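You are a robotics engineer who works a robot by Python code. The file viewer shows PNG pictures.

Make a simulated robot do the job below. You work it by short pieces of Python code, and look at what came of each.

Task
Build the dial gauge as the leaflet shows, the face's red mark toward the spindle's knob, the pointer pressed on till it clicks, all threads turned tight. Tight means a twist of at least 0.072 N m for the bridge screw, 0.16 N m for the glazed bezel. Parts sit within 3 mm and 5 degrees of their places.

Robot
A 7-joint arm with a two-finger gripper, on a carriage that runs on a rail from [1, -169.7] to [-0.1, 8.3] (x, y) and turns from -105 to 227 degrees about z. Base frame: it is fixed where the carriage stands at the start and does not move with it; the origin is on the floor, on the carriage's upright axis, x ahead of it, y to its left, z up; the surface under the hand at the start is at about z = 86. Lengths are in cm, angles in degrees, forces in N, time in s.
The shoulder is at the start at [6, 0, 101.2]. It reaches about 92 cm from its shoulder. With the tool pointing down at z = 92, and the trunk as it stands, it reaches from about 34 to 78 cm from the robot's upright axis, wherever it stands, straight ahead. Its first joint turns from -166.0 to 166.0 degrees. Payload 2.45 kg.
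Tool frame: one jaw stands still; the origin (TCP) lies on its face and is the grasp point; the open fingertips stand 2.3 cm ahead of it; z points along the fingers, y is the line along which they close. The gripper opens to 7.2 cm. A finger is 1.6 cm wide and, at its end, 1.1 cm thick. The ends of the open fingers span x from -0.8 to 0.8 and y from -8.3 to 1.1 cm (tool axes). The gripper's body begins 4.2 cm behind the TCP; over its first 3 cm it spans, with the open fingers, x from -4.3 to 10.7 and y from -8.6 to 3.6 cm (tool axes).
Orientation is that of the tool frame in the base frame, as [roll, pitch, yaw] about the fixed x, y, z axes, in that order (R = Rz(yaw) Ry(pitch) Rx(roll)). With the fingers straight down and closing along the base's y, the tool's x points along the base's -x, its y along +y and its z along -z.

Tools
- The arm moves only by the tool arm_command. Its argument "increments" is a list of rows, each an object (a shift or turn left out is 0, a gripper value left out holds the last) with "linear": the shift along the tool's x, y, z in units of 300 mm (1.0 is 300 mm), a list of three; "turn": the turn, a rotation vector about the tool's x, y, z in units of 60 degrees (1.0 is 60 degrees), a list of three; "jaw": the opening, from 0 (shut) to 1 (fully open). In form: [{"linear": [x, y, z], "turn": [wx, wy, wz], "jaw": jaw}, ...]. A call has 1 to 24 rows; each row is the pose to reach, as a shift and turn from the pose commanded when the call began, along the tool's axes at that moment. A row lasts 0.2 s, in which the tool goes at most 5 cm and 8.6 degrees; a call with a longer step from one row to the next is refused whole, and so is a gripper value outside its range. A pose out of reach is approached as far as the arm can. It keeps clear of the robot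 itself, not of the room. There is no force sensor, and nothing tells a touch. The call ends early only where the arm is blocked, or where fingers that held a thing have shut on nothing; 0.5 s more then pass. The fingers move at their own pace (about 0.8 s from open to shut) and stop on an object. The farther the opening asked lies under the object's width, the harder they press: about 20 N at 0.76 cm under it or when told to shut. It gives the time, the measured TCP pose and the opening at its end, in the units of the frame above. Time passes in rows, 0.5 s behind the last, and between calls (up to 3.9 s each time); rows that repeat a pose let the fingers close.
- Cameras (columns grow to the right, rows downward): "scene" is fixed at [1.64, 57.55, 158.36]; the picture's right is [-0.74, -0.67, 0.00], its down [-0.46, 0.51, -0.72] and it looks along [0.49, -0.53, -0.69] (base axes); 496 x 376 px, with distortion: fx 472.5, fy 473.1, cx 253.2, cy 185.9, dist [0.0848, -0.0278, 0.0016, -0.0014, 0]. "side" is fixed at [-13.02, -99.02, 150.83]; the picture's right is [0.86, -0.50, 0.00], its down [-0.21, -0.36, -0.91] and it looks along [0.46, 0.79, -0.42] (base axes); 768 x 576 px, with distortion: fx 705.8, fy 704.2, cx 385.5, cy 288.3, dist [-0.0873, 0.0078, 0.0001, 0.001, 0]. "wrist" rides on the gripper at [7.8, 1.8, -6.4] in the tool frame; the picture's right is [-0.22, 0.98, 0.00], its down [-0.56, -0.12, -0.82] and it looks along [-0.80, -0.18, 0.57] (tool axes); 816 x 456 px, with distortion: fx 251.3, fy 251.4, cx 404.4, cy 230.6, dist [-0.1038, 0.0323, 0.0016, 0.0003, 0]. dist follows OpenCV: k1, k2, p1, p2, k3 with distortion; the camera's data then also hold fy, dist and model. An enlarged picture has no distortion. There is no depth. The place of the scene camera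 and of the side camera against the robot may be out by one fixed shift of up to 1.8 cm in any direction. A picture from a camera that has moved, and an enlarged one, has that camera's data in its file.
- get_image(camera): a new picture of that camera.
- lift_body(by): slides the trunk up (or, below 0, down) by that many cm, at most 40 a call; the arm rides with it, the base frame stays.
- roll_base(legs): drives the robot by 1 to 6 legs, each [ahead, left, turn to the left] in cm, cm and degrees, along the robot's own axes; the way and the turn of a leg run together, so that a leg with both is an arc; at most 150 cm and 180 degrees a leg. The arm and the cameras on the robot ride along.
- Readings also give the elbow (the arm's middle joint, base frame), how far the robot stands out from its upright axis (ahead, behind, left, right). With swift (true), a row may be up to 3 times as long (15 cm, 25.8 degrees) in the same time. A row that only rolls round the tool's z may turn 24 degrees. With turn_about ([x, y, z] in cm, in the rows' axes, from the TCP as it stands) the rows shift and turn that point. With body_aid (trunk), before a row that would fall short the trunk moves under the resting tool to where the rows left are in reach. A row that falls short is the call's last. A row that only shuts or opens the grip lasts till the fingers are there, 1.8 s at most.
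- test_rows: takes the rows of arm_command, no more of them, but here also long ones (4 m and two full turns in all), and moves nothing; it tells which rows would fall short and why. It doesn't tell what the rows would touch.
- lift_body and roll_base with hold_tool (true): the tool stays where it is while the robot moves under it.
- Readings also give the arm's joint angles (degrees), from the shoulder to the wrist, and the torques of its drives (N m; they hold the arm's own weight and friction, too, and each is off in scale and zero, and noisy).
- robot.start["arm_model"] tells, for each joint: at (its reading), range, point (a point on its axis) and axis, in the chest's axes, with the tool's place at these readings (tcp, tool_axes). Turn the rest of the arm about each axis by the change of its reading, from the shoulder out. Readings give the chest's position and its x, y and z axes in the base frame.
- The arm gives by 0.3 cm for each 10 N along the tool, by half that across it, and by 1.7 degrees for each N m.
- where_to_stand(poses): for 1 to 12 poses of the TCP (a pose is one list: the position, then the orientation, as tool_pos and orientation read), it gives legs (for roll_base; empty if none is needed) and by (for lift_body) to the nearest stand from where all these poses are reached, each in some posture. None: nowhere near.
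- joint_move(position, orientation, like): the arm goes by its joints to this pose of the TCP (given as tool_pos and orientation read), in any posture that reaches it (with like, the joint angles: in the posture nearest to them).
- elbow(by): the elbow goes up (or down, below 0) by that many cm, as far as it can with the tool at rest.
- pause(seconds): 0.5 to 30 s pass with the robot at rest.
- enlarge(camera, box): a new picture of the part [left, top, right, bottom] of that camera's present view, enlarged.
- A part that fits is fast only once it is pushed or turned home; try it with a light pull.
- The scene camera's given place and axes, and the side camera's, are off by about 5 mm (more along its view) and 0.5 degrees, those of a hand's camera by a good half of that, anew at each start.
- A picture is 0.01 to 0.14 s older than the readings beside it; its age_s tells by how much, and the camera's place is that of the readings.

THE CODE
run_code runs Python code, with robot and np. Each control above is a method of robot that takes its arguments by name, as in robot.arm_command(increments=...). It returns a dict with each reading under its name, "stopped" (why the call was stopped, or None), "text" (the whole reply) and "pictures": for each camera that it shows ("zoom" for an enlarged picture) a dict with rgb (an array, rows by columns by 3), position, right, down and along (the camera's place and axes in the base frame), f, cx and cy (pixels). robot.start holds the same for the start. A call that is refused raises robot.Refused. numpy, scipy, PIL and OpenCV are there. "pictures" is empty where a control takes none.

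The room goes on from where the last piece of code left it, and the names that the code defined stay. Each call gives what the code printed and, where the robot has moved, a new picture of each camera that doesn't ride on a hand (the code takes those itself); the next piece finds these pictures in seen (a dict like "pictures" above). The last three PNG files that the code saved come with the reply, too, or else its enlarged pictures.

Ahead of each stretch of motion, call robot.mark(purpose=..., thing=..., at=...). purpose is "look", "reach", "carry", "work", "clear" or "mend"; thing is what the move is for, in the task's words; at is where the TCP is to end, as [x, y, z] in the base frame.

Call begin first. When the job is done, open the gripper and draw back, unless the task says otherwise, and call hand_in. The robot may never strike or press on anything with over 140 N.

Request:
begin()

```text
The code runs in /workdir/runs/start0.
clock: 0.0
tool_pos: [37.79, -25.94, 110.95]
orientation: [-179.9, 0.1, 180.0]
gripper_width: 7.19
joint angles: [39.6, 9.6, 0.5, 107.9, -20.6, 73.6, -59.6]
joint torques: [-0.86, -11.25, 1.62, -7.75, -0.2, 0.11, -0.14]
elbow: [14.15, -6.77, 140.82]
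trunk travel left (down, up): [-49.5, 9.5]
robot x, y, heading: [0.41, -0.15, -0.3]
stands out: [44.2, 22.8, 29.3, 190.8]
chest position: [-0.03, 0.08, 101.23]
chest axes: [[1.0, 0.0, 0.0], [0.0, 1.0, 0.0], [0.0, 0.0, 1.0]]
at 0 s; pictures: scene, side
```

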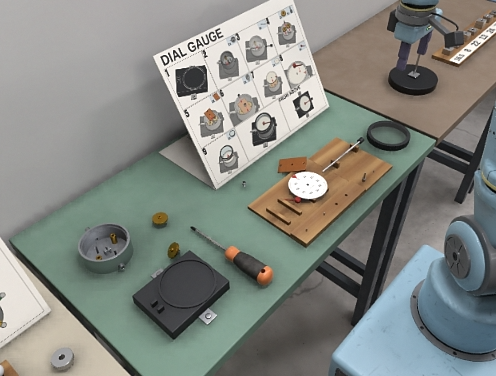

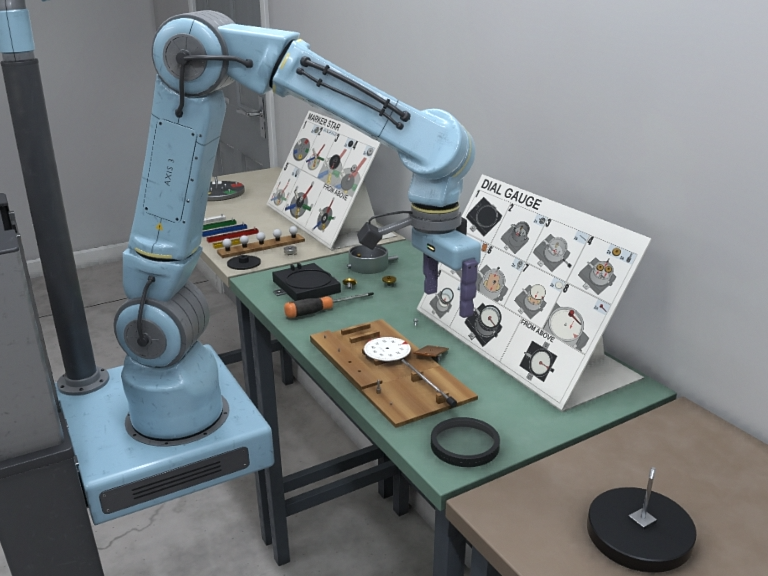

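```python
from PIL import Image
import json
print(robot.start.keys())
print(robot.start['arm_model'])
for k,v in robot.start['pictures'].items():
    print(k,{a:b for a,b in v.items() if a!='rgb'})
r=robot.enlarge(camera="scene",box=[150,0,335,190])
print(r['text'])
z=r['pictures']['zoom']; print(z['rgb'].shape)
Image.fromarray(z['rgb']).save('a.png')
r=robot.enlarge(camera="side",box=[410,170,660,410])
Image.fromarray(r['pictures']['zoom']['rgb']).save('b.png')
r=robot.get_image(camera="wrist")
Image.fromarray(r['pictures']['wrist']['rgb']).save('c.png')
```

```text
dict_keys(['stopped', 'text', 'clock', 'tool_pos', 'orientation', 'gripper_width', 'joint angles', 'joint torques', 'elbow', 'trunk travel left (down, up)', 'robot x, y, heading', 'stands out', 'chest position', 'chest axes', 'pictures', 'arm_model'])
{'at': [39.61, 9.61, 0.53, 107.86, -20.62, 73.65, -59.56], 'range': [[-164.0, 164.0], [-84.0, 118.0], [-147.0, 147.0], [2.0, 147.0], [-164.0, 164.0], [-164.0, 164.0], [-172.0, 172.0]], 'point': [[6.0, 0.0, -16.84], [6.0, 0.0, 0.0], [7.57, -1.29, 12.01], [14.15, -6.7, 39.38], [22.66, -13.61, 37.99], [37.85, -25.93, 27.83], [37.86, -25.93, 20.83]], 'axis': [[0.0, 0.0, -1.0], [0.6375, 0.7704, 0.0], [0.1286, -0.1064, 0.986], [0.6305, 0.7762, 0.0015], [0.6892, -0.5589, -0.4612], [0.7467, 0.4386, -0.5001], [0.0002, 0.0, -1.0]], 'slides': [False, False, False, False, False, False, False], 'tcp': [37.86, -25.93, 9.67], 'tool_axes': [[-1.0, 0.0003, -0.0002], [0.0003, 1.0, 0.0], [0.0002, 0.0, -1.0]]}
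scene {'position': array([  1.64,  57.55, 158.36]), 'right': array([-0.7404, -0.6722,  0.    ]), 'down': array([-0.4649,  0.512 , -0.7223]), 'along': array([ 0.4855, -0.5348, -0.6916]), 'f': 472.5, 'cx': 253.2, 'cy': 185.9, 'fy': 473.1, 'dist': array([ 0.0848, -0.0278,  0.0016, -0.0014,  0.    ]), 'model': 'radial', 'age_s': 0.019}
wrist {'position': array([ 30.08, -24.25, 117.28]), 'right': array([2.179e-01, 9.760e-01, 1.000e-04]), 'down': array([ 0.5592, -0.125 ,  0.8196]), 'along': array([ 0.7999, -0.1785, -0.573 ]), 'f': 251.3, 'cx': 404.4, 'cy': 230.6, 'fy': 251.4, 'dist': array([-0.1038,  0.0323,  0.0016,  0.0003,  0.    ]), 'model': 'radial', 'age_s': 0.02}
side {'position': array([-13.02, -99.02, 150.83]), 'right': array([ 0.8649, -0.5019,  0.    ]), 'down': array([-0.2098, -0.3616, -0.9084]), 'along': array([ 0.456 ,  0.7857, -0.418 ]), 'f': 705.8, 'cx': 385.5, 'cy': 288.3, 'fy': 704.2, 'dist': array([-0.0873,  0.0078,  0.0001,  0.001 ,  0.    ]), 'model': 'radial', 'age_s': 0.025}
2.00 times; it has an f, cx and cy of its own
(375, 496, 3)
at 0 s; pictures: a.png, b.png, c.png
```

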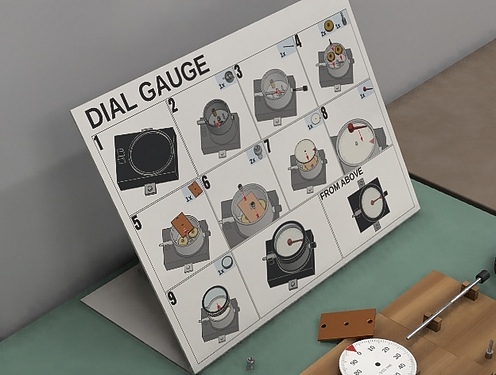

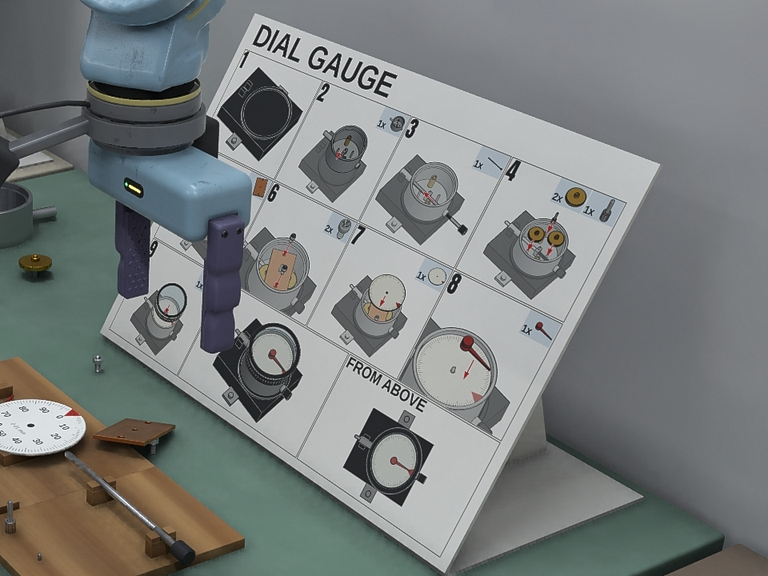

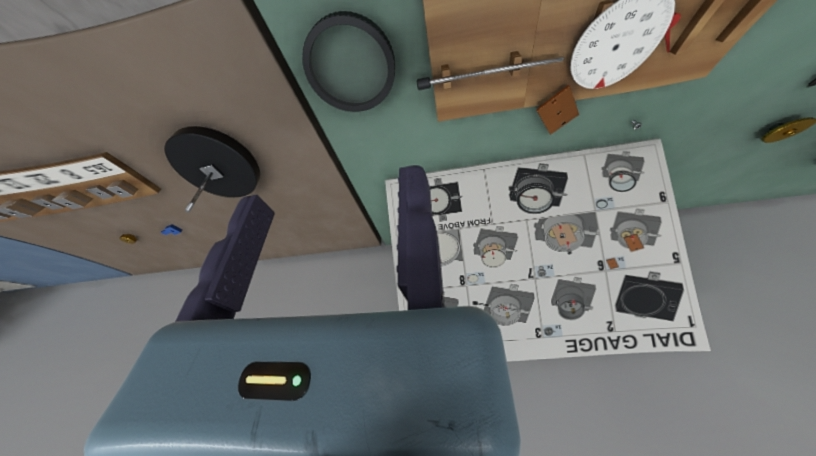

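```python
def zoom(cam,box,name=None):
    r=robot.enlarge(camera=cam,box=[int(b) for b in box])
    z=r['pictures']['zoom']
    if name: Image.fromarray(z['rgb']).save(name)
    return z
def zc(cam,cx,cy,w,name=None):
    asp={'scene':376/496,'side':576/768,'wrist':456/816}[cam]
    return zoom(cam,[round(cx-w/2),round(cy-w*asp/2),round(cx+w/2),round(cy+w*asp/2)],name)
zc('side',520,235,128,'a.png');zc('side',590,270,128,'b.png');zc('side',520,300,128,'c.png')
```

```text
at 0 s; pictures: a.png, b.png, c.png
```

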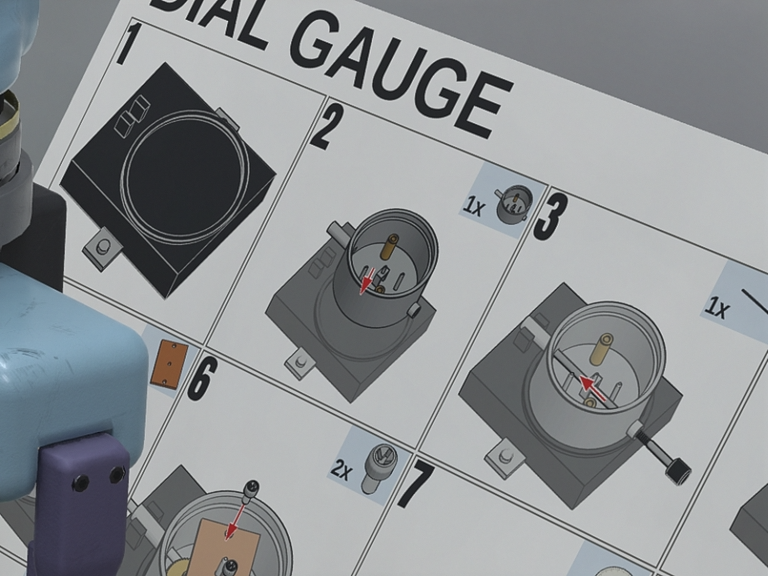

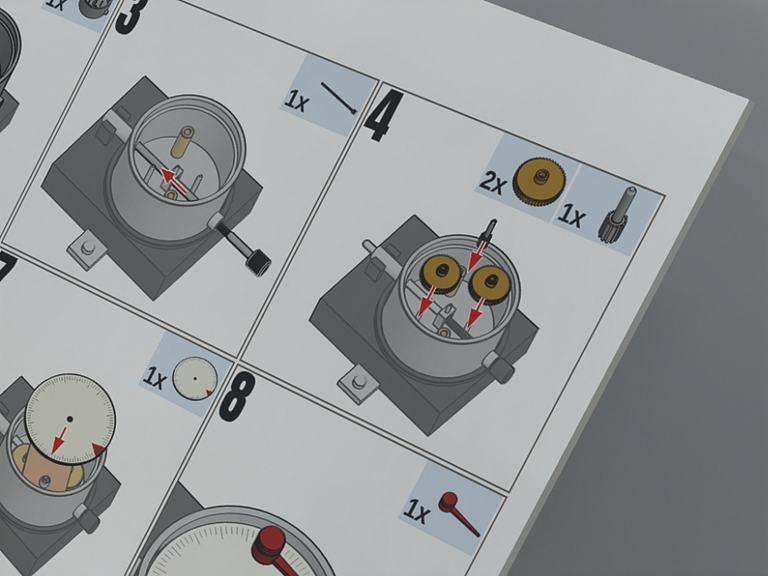

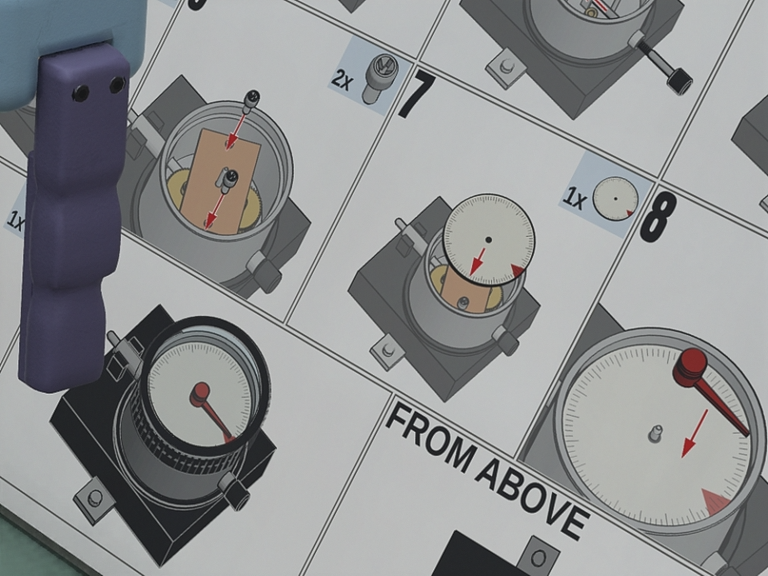

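```python
zc('side',560,345,128,'a.png');zc('scene',225,115,82,'b.png');zc('scene',240,150,82,'c.png')
```

```text
at 0 s; pictures: a.png, b.png, c.png
```

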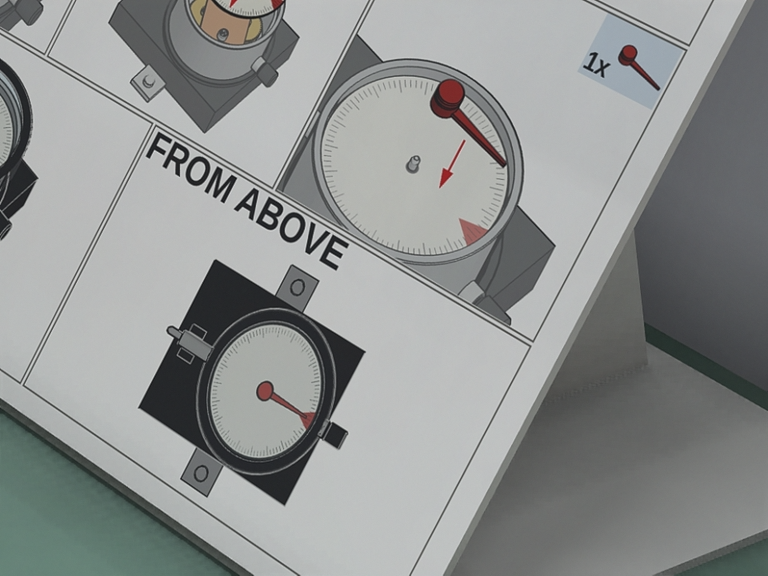

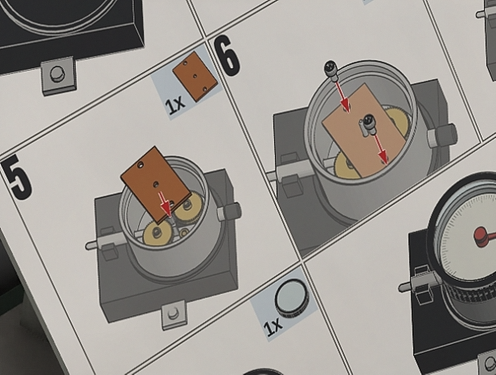

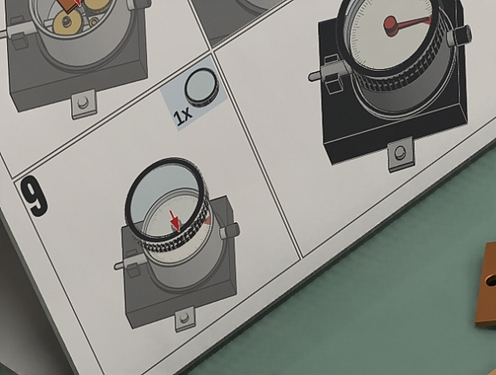

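```python
def up(name,s=2):
    im=Image.open(name); im.resize((int(im.width*s),int(im.height*s)),Image.LANCZOS).save(name)
zc('scene',108,248,82,'a.png');zc('scene',182,292,110,'b.png');zc('scene',180,232,82,'c.png')
for n in 'abc': up(n+'.png')
```

```text
at 0 s; pictures: a.png, b.png, c.png
```

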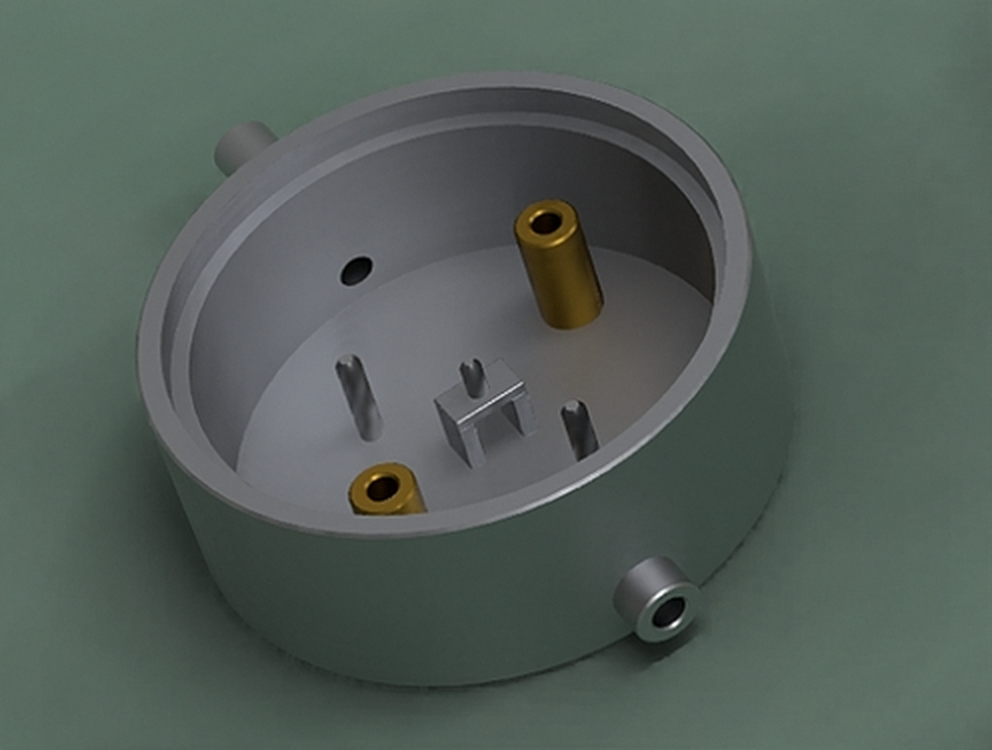

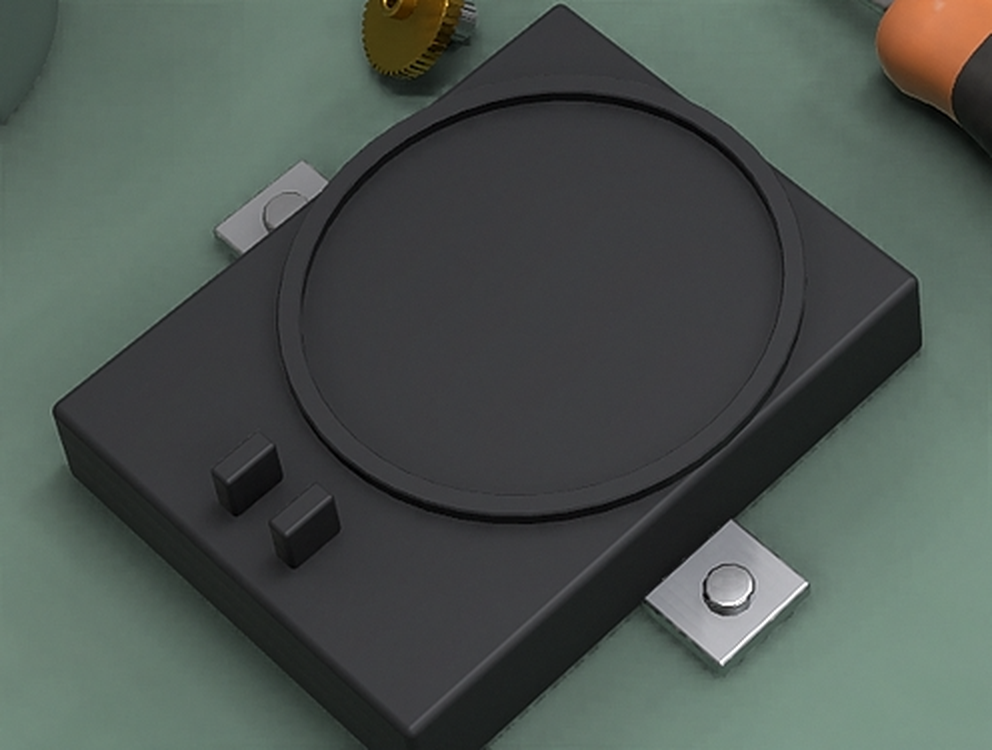

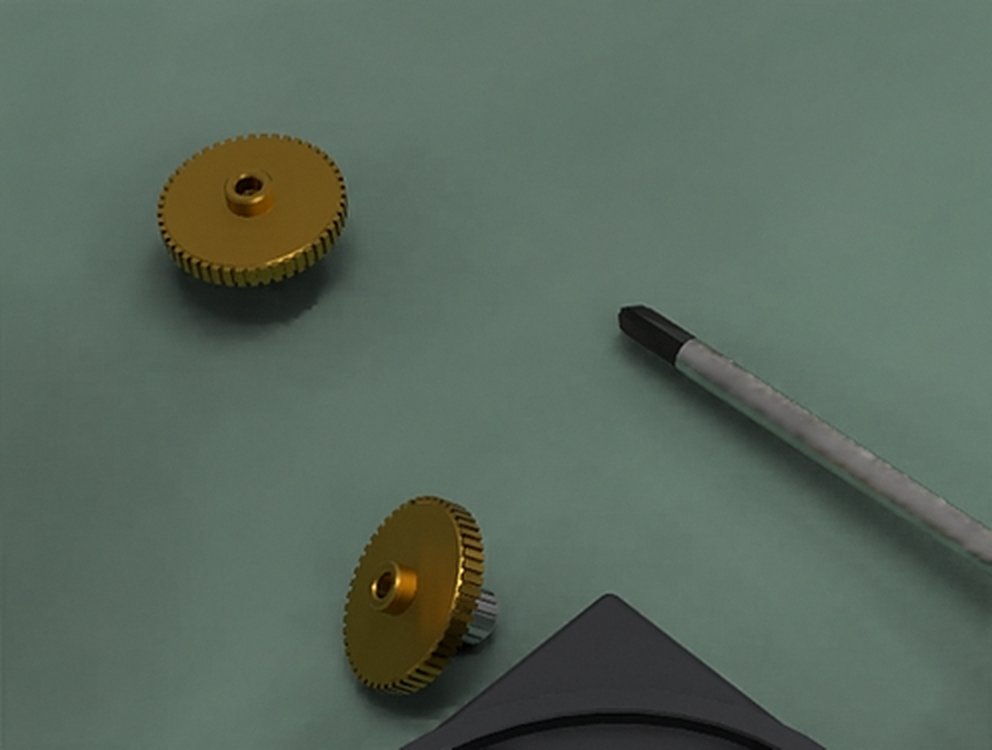

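```python
zc('scene',275,185,82,'a.png');zc('scene',305,205,82,'b.png');zc('scene',355,165,82,'c.png')
for n in 'abc': up(n+'.png')
```

```text
at 0 s; pictures: a.png, b.png, c.png
```

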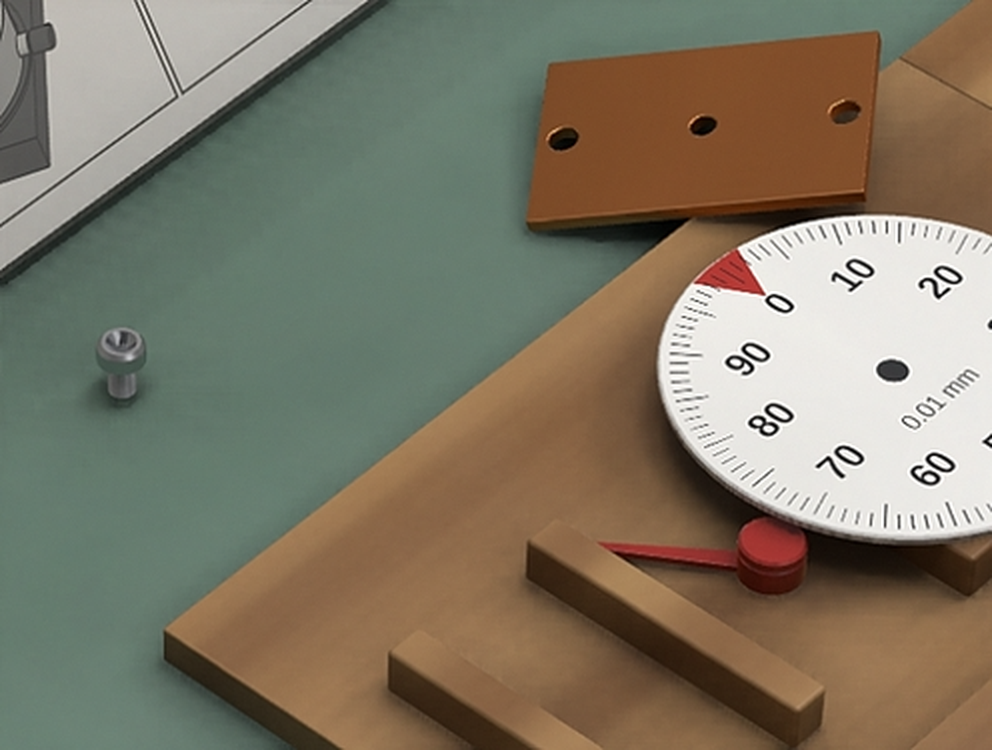

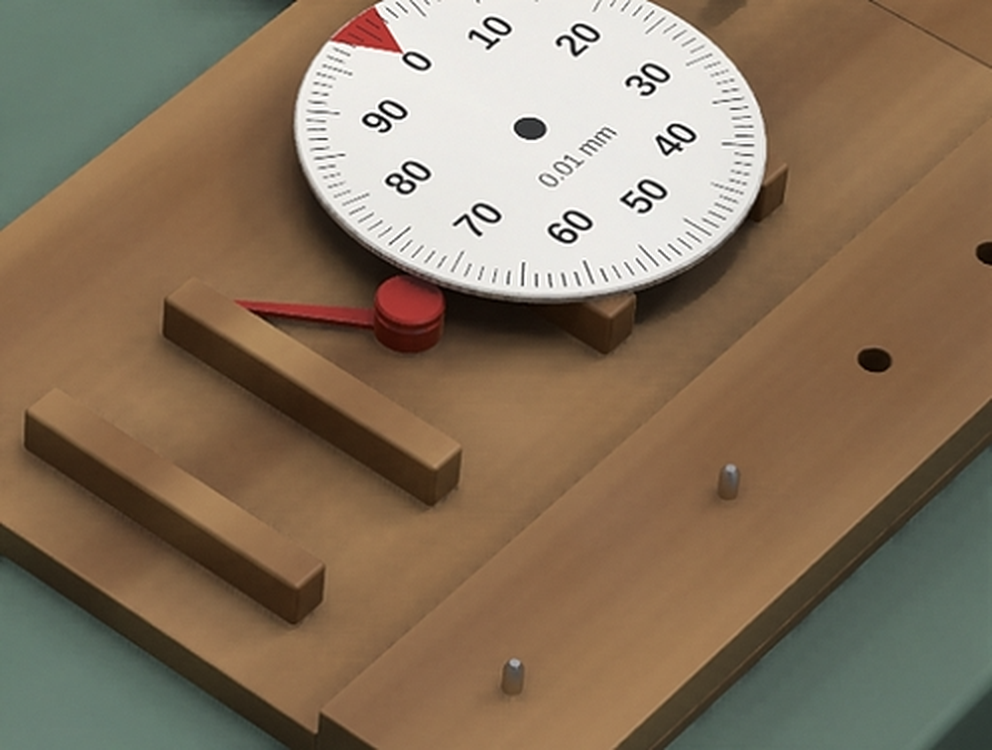

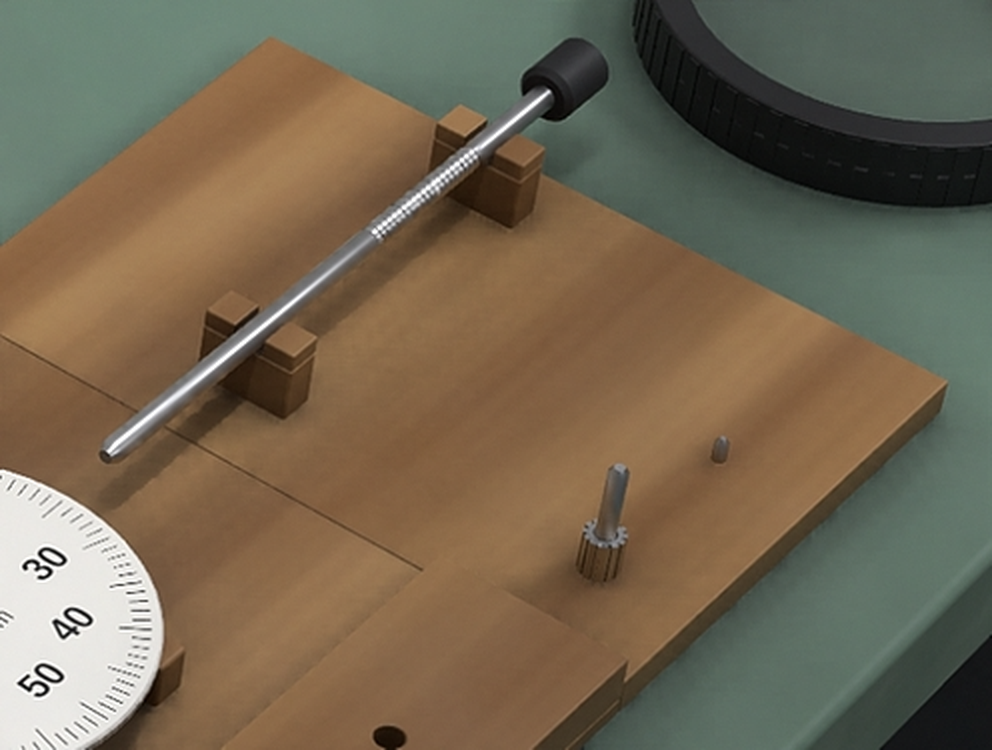

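```python
zc('side',340,275,128,'a.png');zc('side',390,345,128,'b.png');zc('side',430,410,140,'c.png')
for n in 'abc': up(n+'.png',1.5)
```

```text
at 0 s; pictures: a.png, b.png, c.png
```

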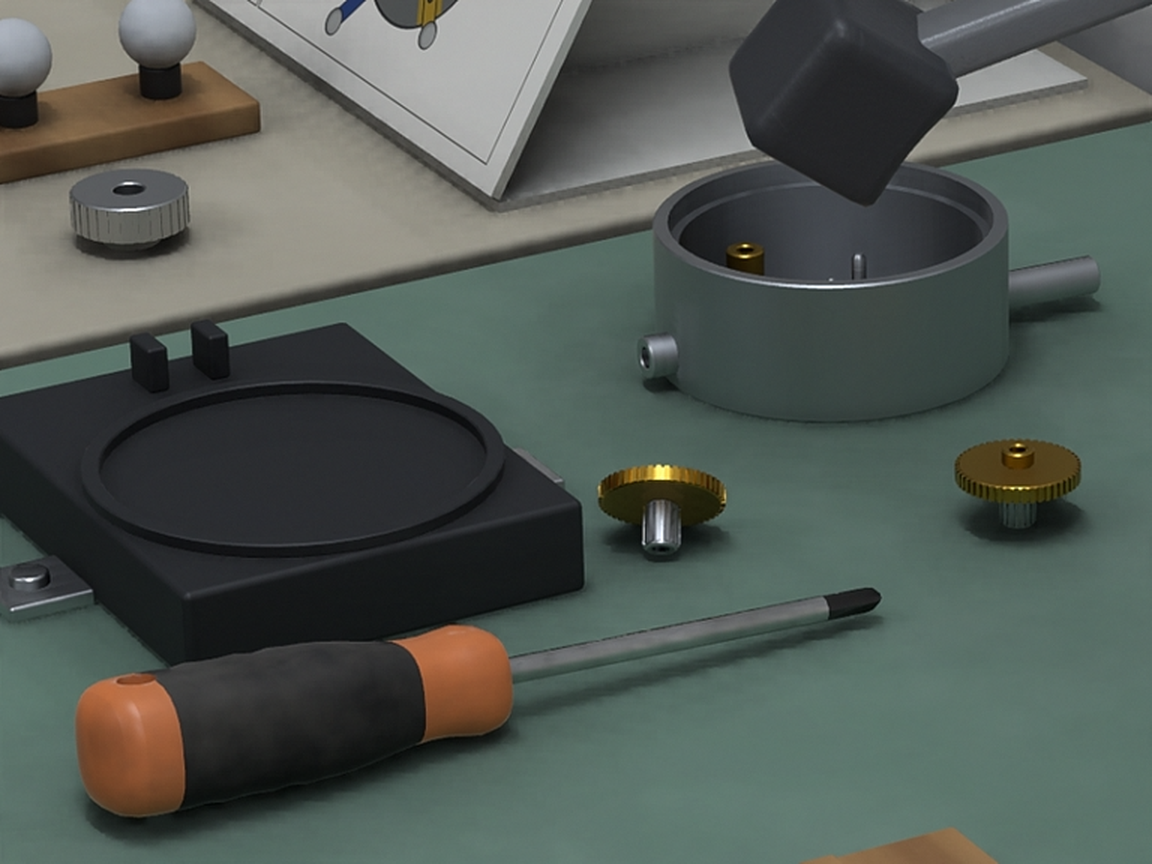

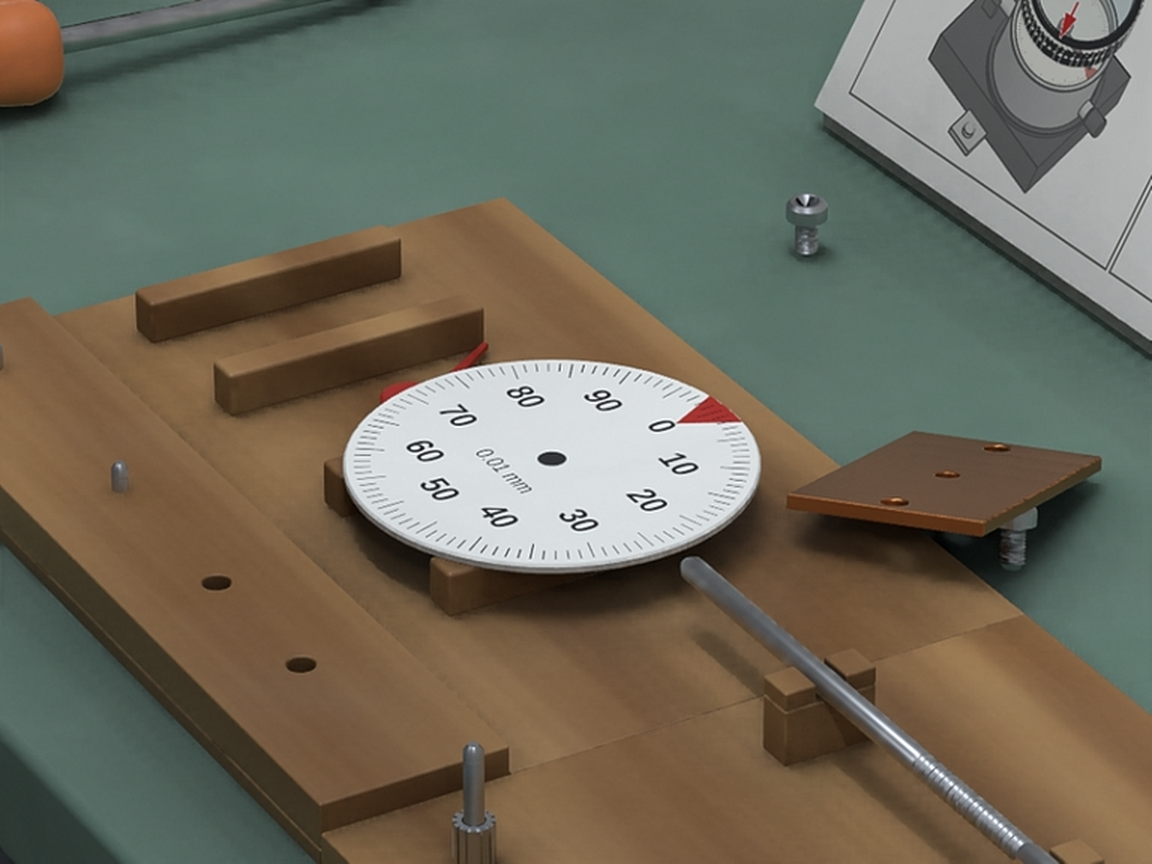

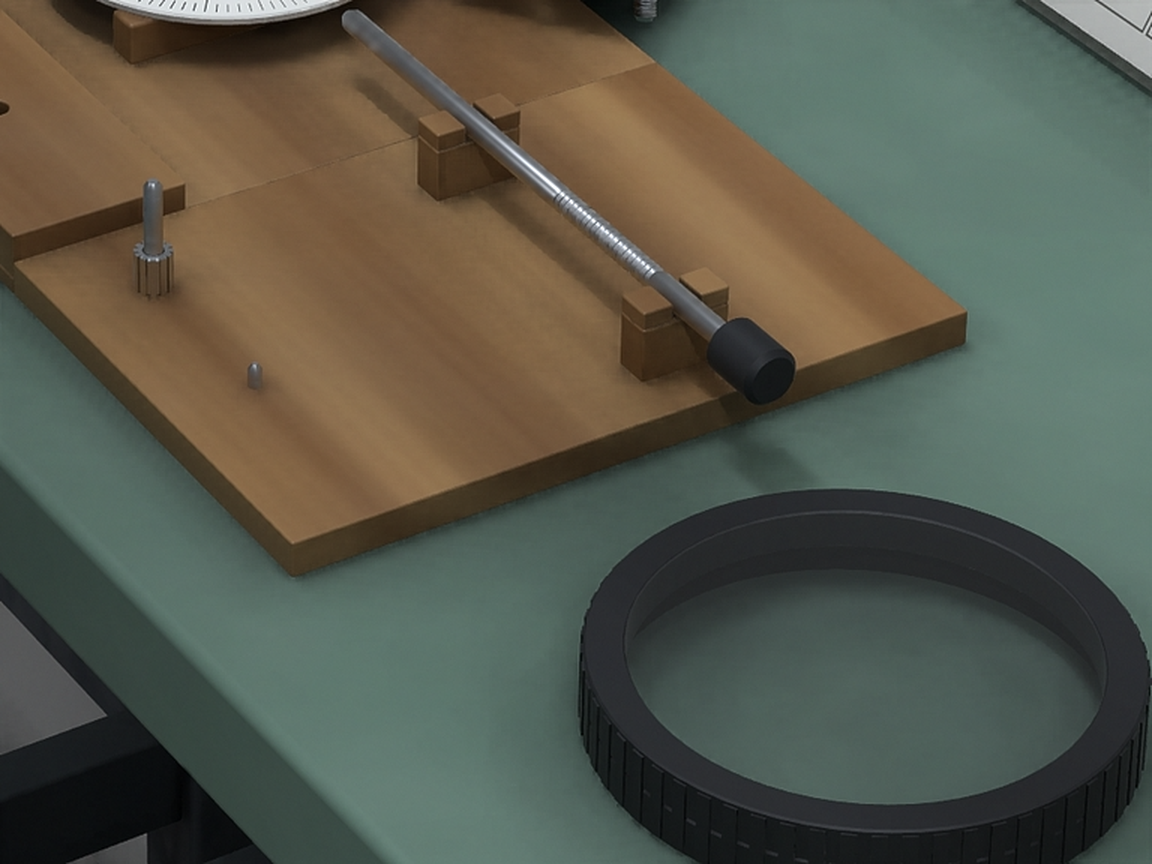

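```python
import cv2
from scipy.spatial.transform import Rotation as Rot
from scipy.optimize import least_squares
from PIL import ImageDraw
np.set_printoptions(precision=3,suppress=True,linewidth=160)
Z={}
def shot(key,cam,cx,cy,w,name=None,s=None):
    z=zc(cam,cx,cy,w); z['cam']=cam; Z[key]=z
    if s is None: s={'scene':2,'side':1.5,'wrist':1.25}[cam]
    z['s']=s
    if name:
        im=Image.fromarray(z['rgb']); im.resize((round(im.width*s),round(im.height*s)),Image.LANCZOS).save(name)
    return z
shot('s_case','scene',108,248,82);shot('s_fix','scene',182,292,110);shot('s_gear','scene',180,232,82)
shot('s_br','scene',275,185,82);shot('s_face','scene',305,205,82);shot('s_sp','scene',355,165,82)
shot('d_fix','side',340,275,128);shot('d_face','side',390,345,128);shot('d_sp','side',430,410,140)
print({a:b for a,b in Z['s_case'].items() if a!='rgb'})
print({a:b for a,b in Z['d_fix'].items() if a!='rgb'})
def ray0(k,u,v):
    z=Z[k]; s=z['s']; u=(u+.5)/s-.5; v=(v+.5)/s-.5
    d=z['right']*(u-z['cx'])/z['f']+z['down']*(v-z['cy'])/z.get('fy',z['f'])+z['along']
    return np.array(z['position']),d/np.linalg.norm(d)
def tri(obs,ray=None):
    ray=ray or ray0
    A=np.zeros((3,3));b=np.zeros(3);rs=[ray(*o) for o in obs]
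    for p,d in rs:
        M=np.eye(3)-np.outer(d,d);A+=M;b+=M@p
    x=np.linalg.solve(A,b)
    return x,[round(float(np.linalg.norm(np.cross(x-p,d))),3) for p,d in rs]
P0={'gear1':[('s_gear',248,184),('d_fix',1018,449)],
'sdtip':[('s_gear',620,313),('d_fix',881,597)],
'bush':[('s_case',668,611),('d_fix',646,357)],
'fixc1':[('s_fix',561,5),('d_fix',580,503)],
'fixc2':[('s_fix',917,280),('d_fix',187,596)],
'screw1':[('s_br',121,339),('d_face',807,201)],
'facec':[('s_br',892,370),('d_face',551,458)],
'brc':[('s_br',703,125),('d_face',946,474)],
'br1':[('s_br',563,138),('d_face',996,447)],
'br2':[('s_br',845,111),('d_face',894,501)],
'tray1':[('s_br',165,632),('d_face',505,198)],
'pin':[('s_sp',619,466),('d_sp',152,182)],
'tray2':[('s_sp',272,38),('d_sp',966,311)],
'tray3':[('s_sp',946,383),('d_sp',294,545)],
'hole1':[('s_face',874,360),('d_face',216,582)],
'sptip':[('s_sp',106,456),('d_sp',347,15)],
}
for k,o in P0.items(): print(k,*tri(o))
```

```text
{'position': array([  1.64,  57.55, 158.36]), 'right': array([-0.74 , -0.672,  0.   ]), 'down': array([-0.465,  0.512, -0.722]), 'along': array([ 0.485, -0.535, -0.692]), 'f': 2876.7, 'cx': 1121.1, 'cy': -185.8, 'age_s': 0.019, 'cam': 'scene', 's': 2}
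{'position': array([-13.02, -99.02, 150.83]), 'right': array([ 0.865, -0.502,  0.   ]), 'down': array([-0.21 , -0.362, -0.908]), 'along': array([ 0.456,  0.786, -0.418]), 'f': 4213.0, 'cx': 656.5, 'cy': 367.8, 'age_s': 0.025, 'cam': 'side', 's': 1.5}
gear1 [58.519 22.634 88.662] [0.005, 0.005]
sdtip [52.977 19.627 87.184] [0.012, 0.012]
bush [54.517 34.666 87.553] [0.017, 0.017]
fixc1 [47.534 24.547 88.949] [0.005, 0.005]
fixc2 [37.359 24.467 88.936] [0.008, 0.008]
screw1 [53.328  3.583 88.01 ] [0.007, 0.007]
facec [42.202 -4.448 88.718] [0.006, 0.006]
brc [49.27  -7.963 88.051] [0.023, 0.023]
br1 [51.45  -6.547 87.36 ] [0.02, 0.02]
br2 [47.09  -9.376 88.764] [0.025, 0.025]
tray1 [48.248  7.959 87.417] [0.034, 0.034]
pin [ 34.662 -14.613  89.941] [0.013, 0.013]
tray2 [ 48.014 -23.464  87.513] [0.051, 0.051]
tray3 [ 32.654 -23.375  87.436] [0.031, 0.031]
hole1 [34.721 -4.394 88.068] [0.011, 0.011]
sptip [42.163 -9.657 88.973] [0.014, 0.014]
at 0 s; pictures: 026_zoom.png, 027_zoom.png, 028_zoom.png
```

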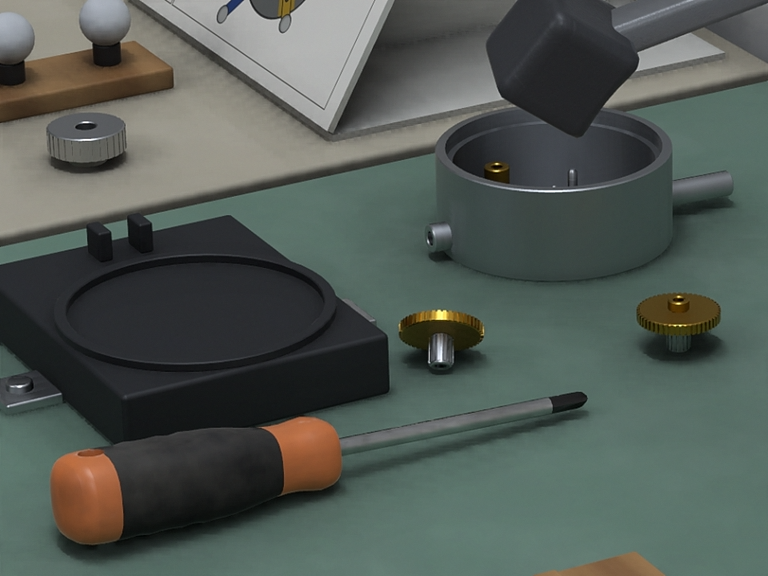

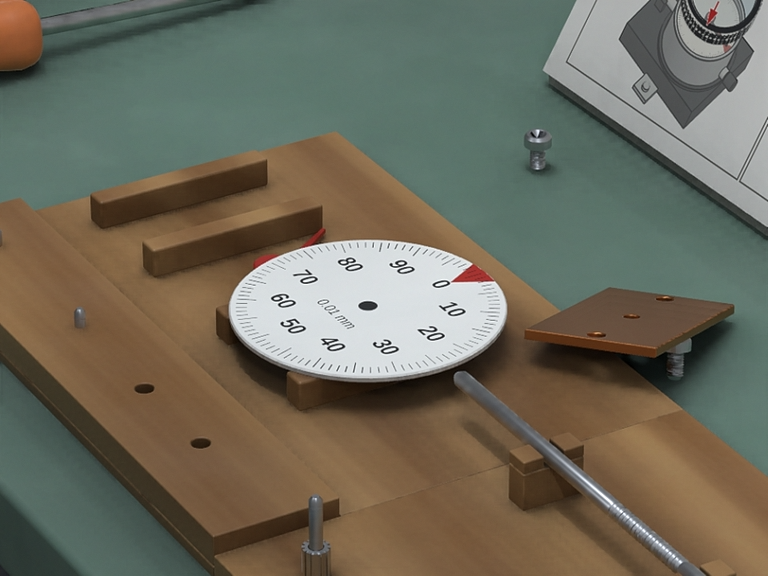

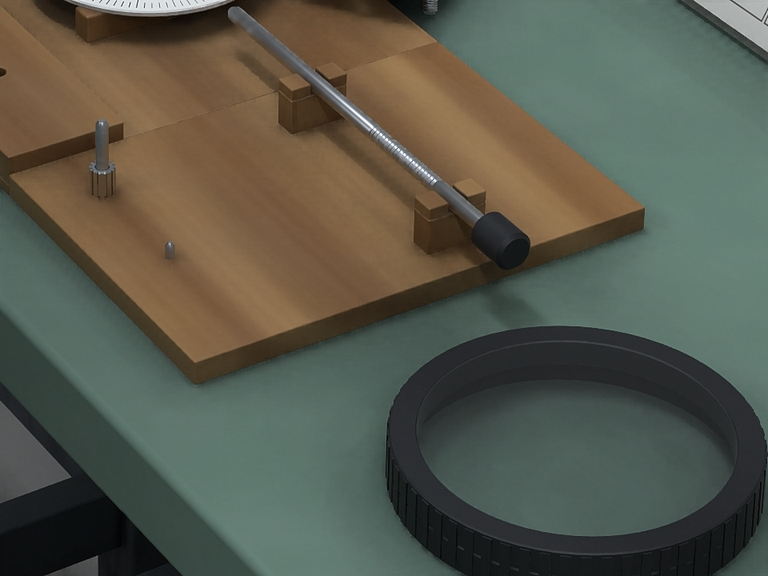

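```python
def onz(k,u,v,z,ray=None):
    p,d=(ray or ray0)(k,u,v); return p+d*(z-p[2])/d[2]
def circ(pts):
    pts=np.array(pts)[:,:2]
    A=np.c_[2*pts,np.ones(len(pts))];s=np.linalg.lstsq(A,(pts**2).sum(1),rcond=None)[0]
    r=np.sqrt(s[2]+s[0]**2+s[1]**2);return s[:2],r,np.linalg.norm(pts-s[:2],axis=1)-r
print('face',circ([onz('d_face',*p,88.72) for p in [(344,462),(761,462),(552,359),(552,566)]]))
print('case',circ([onz('s_case',*p,90.4) for p in [(136,350),(753,250),(500,72),(390,538)]]))
print('case',circ([onz('d_fix',*p,90.4) for p in [(653,222),(1009,222),(830,288)]]))
print('bez',circ([onz('d_sp',*p,88.3) for p in [(583,650),(850,489),(880,836)]]))
print('fix in',circ([onz('s_fix',*p,89.2) for p in [(301,310),(785,265),(560,92),(520,495)]]))
shot('d_grip','side',450,285,128,'a.png');shot('s_grip','scene',418,50,82,'b.png');shot('s_bez','scene',388,135,82,'c.png')
```

```text
face (array([42.206, -4.509]), np.float64(4.139332571052601), array([-0.004, -0.004,  0.004,  0.004]))
case (array([59.721, 34.269]), np.float64(4.579000905465427), array([ 0.004,  0.004, -0.003, -0.004]))
case (array([59.747, 34.277]), np.float64(4.594515409768192), array([-0.,  0.,  0.]))
bez (array([ 39.179, -32.313]), np.float64(5.035907303961344), array([-0.,  0., -0.]))
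fix in (array([42.491, 29.53 ]), np.float64(4.657190577733099), array([ 0.003,  0.003, -0.003, -0.003]))
at 0 s; pictures: a.png, b.png, c.png
```

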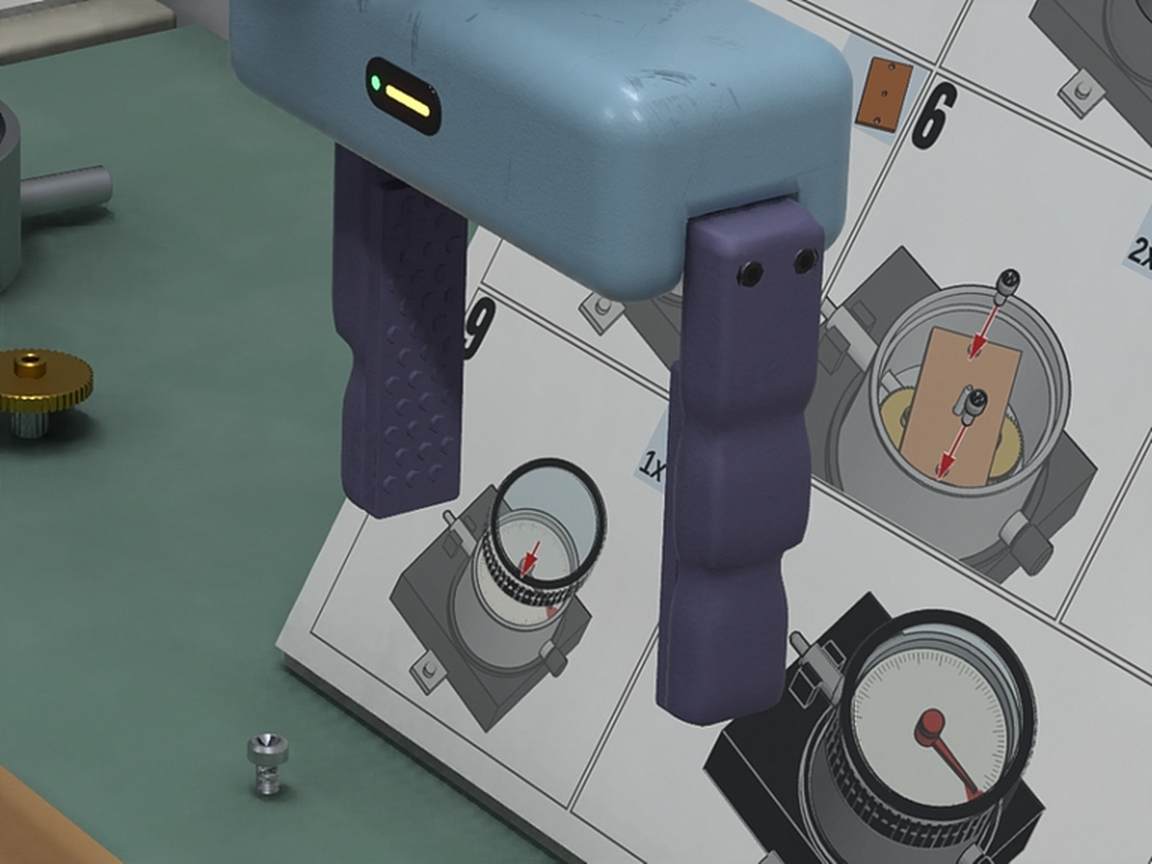

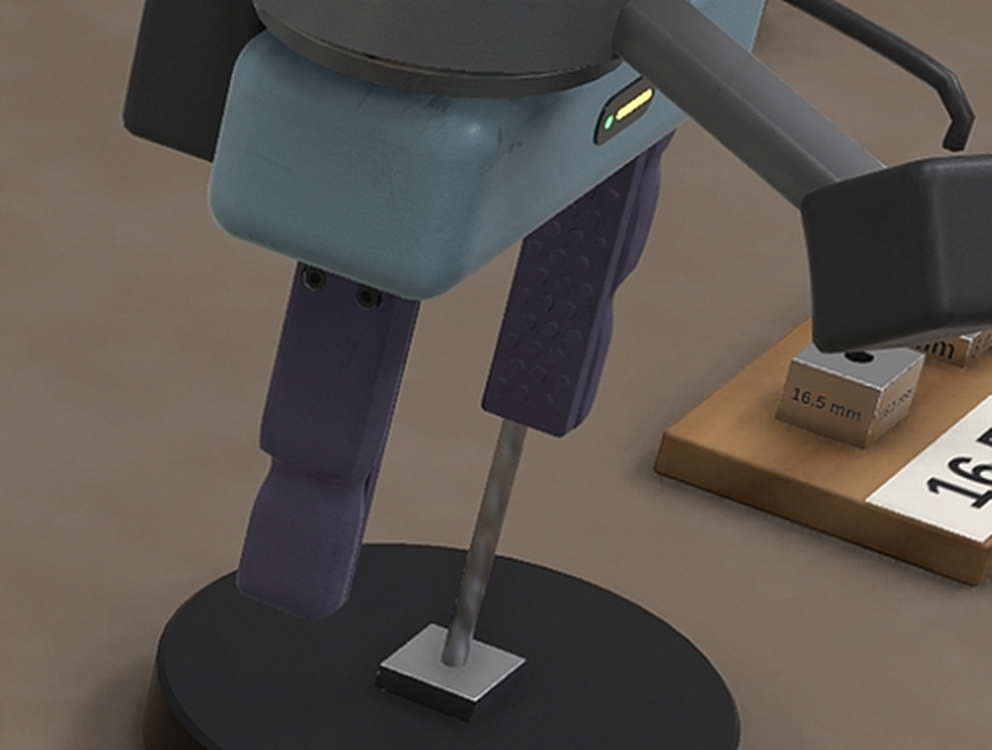

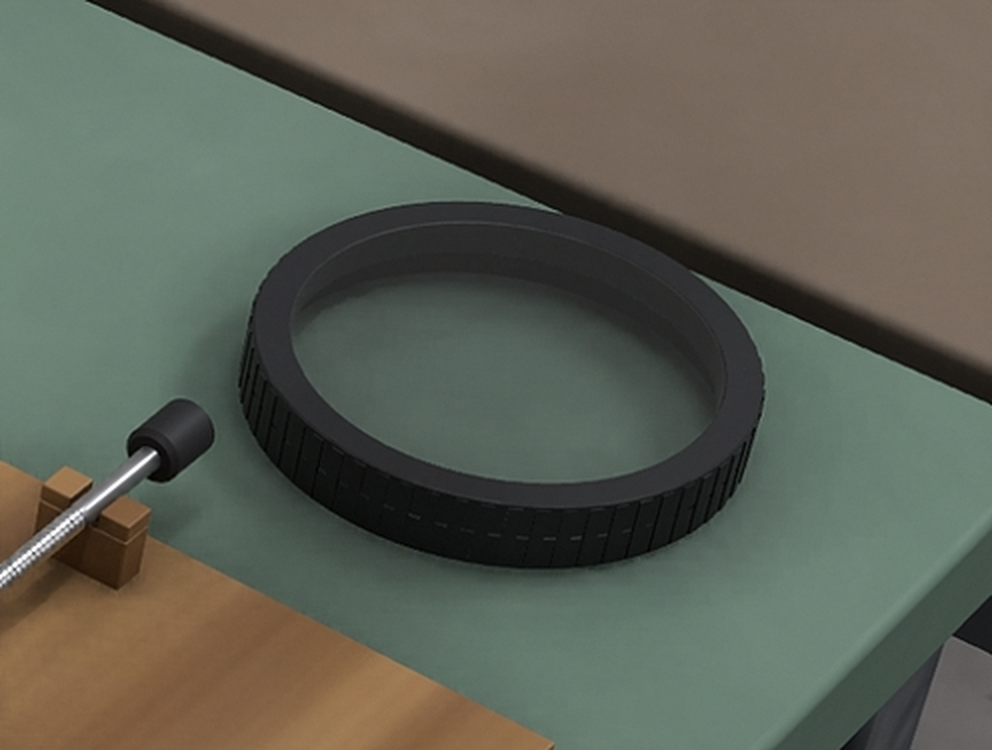

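```python
print('led',tri([('d_grip',375.5,82),('s_grip',608.5,122)]))
shot('w0_f','wrist',335,200,240,'a.png');shot('w0_a','wrist',590,75,240,'b.png');shot('w0_b','wrist',700,100,230,'c.png')
print({a:b for a,b in Z['w0_f'].items() if a!='rgb'})
```

```text
led (array([ 34.798, -27.586, 117.43 ]), [0.002, 0.002])
{'position': array([ 30.08, -24.25, 117.28]), 'right': array([0.218, 0.976, 0.   ]), 'down': array([ 0.559, -0.125,  0.82 ]), 'along': array([ 0.8  , -0.178, -0.573]), 'f': 795.4, 'cx': 646.9, 'cy': 331.6, 'age_s': 0.02, 'cam': 'wrist', 's': 1.25}
at 0 s; pictures: a.png, b.png, c.png
```

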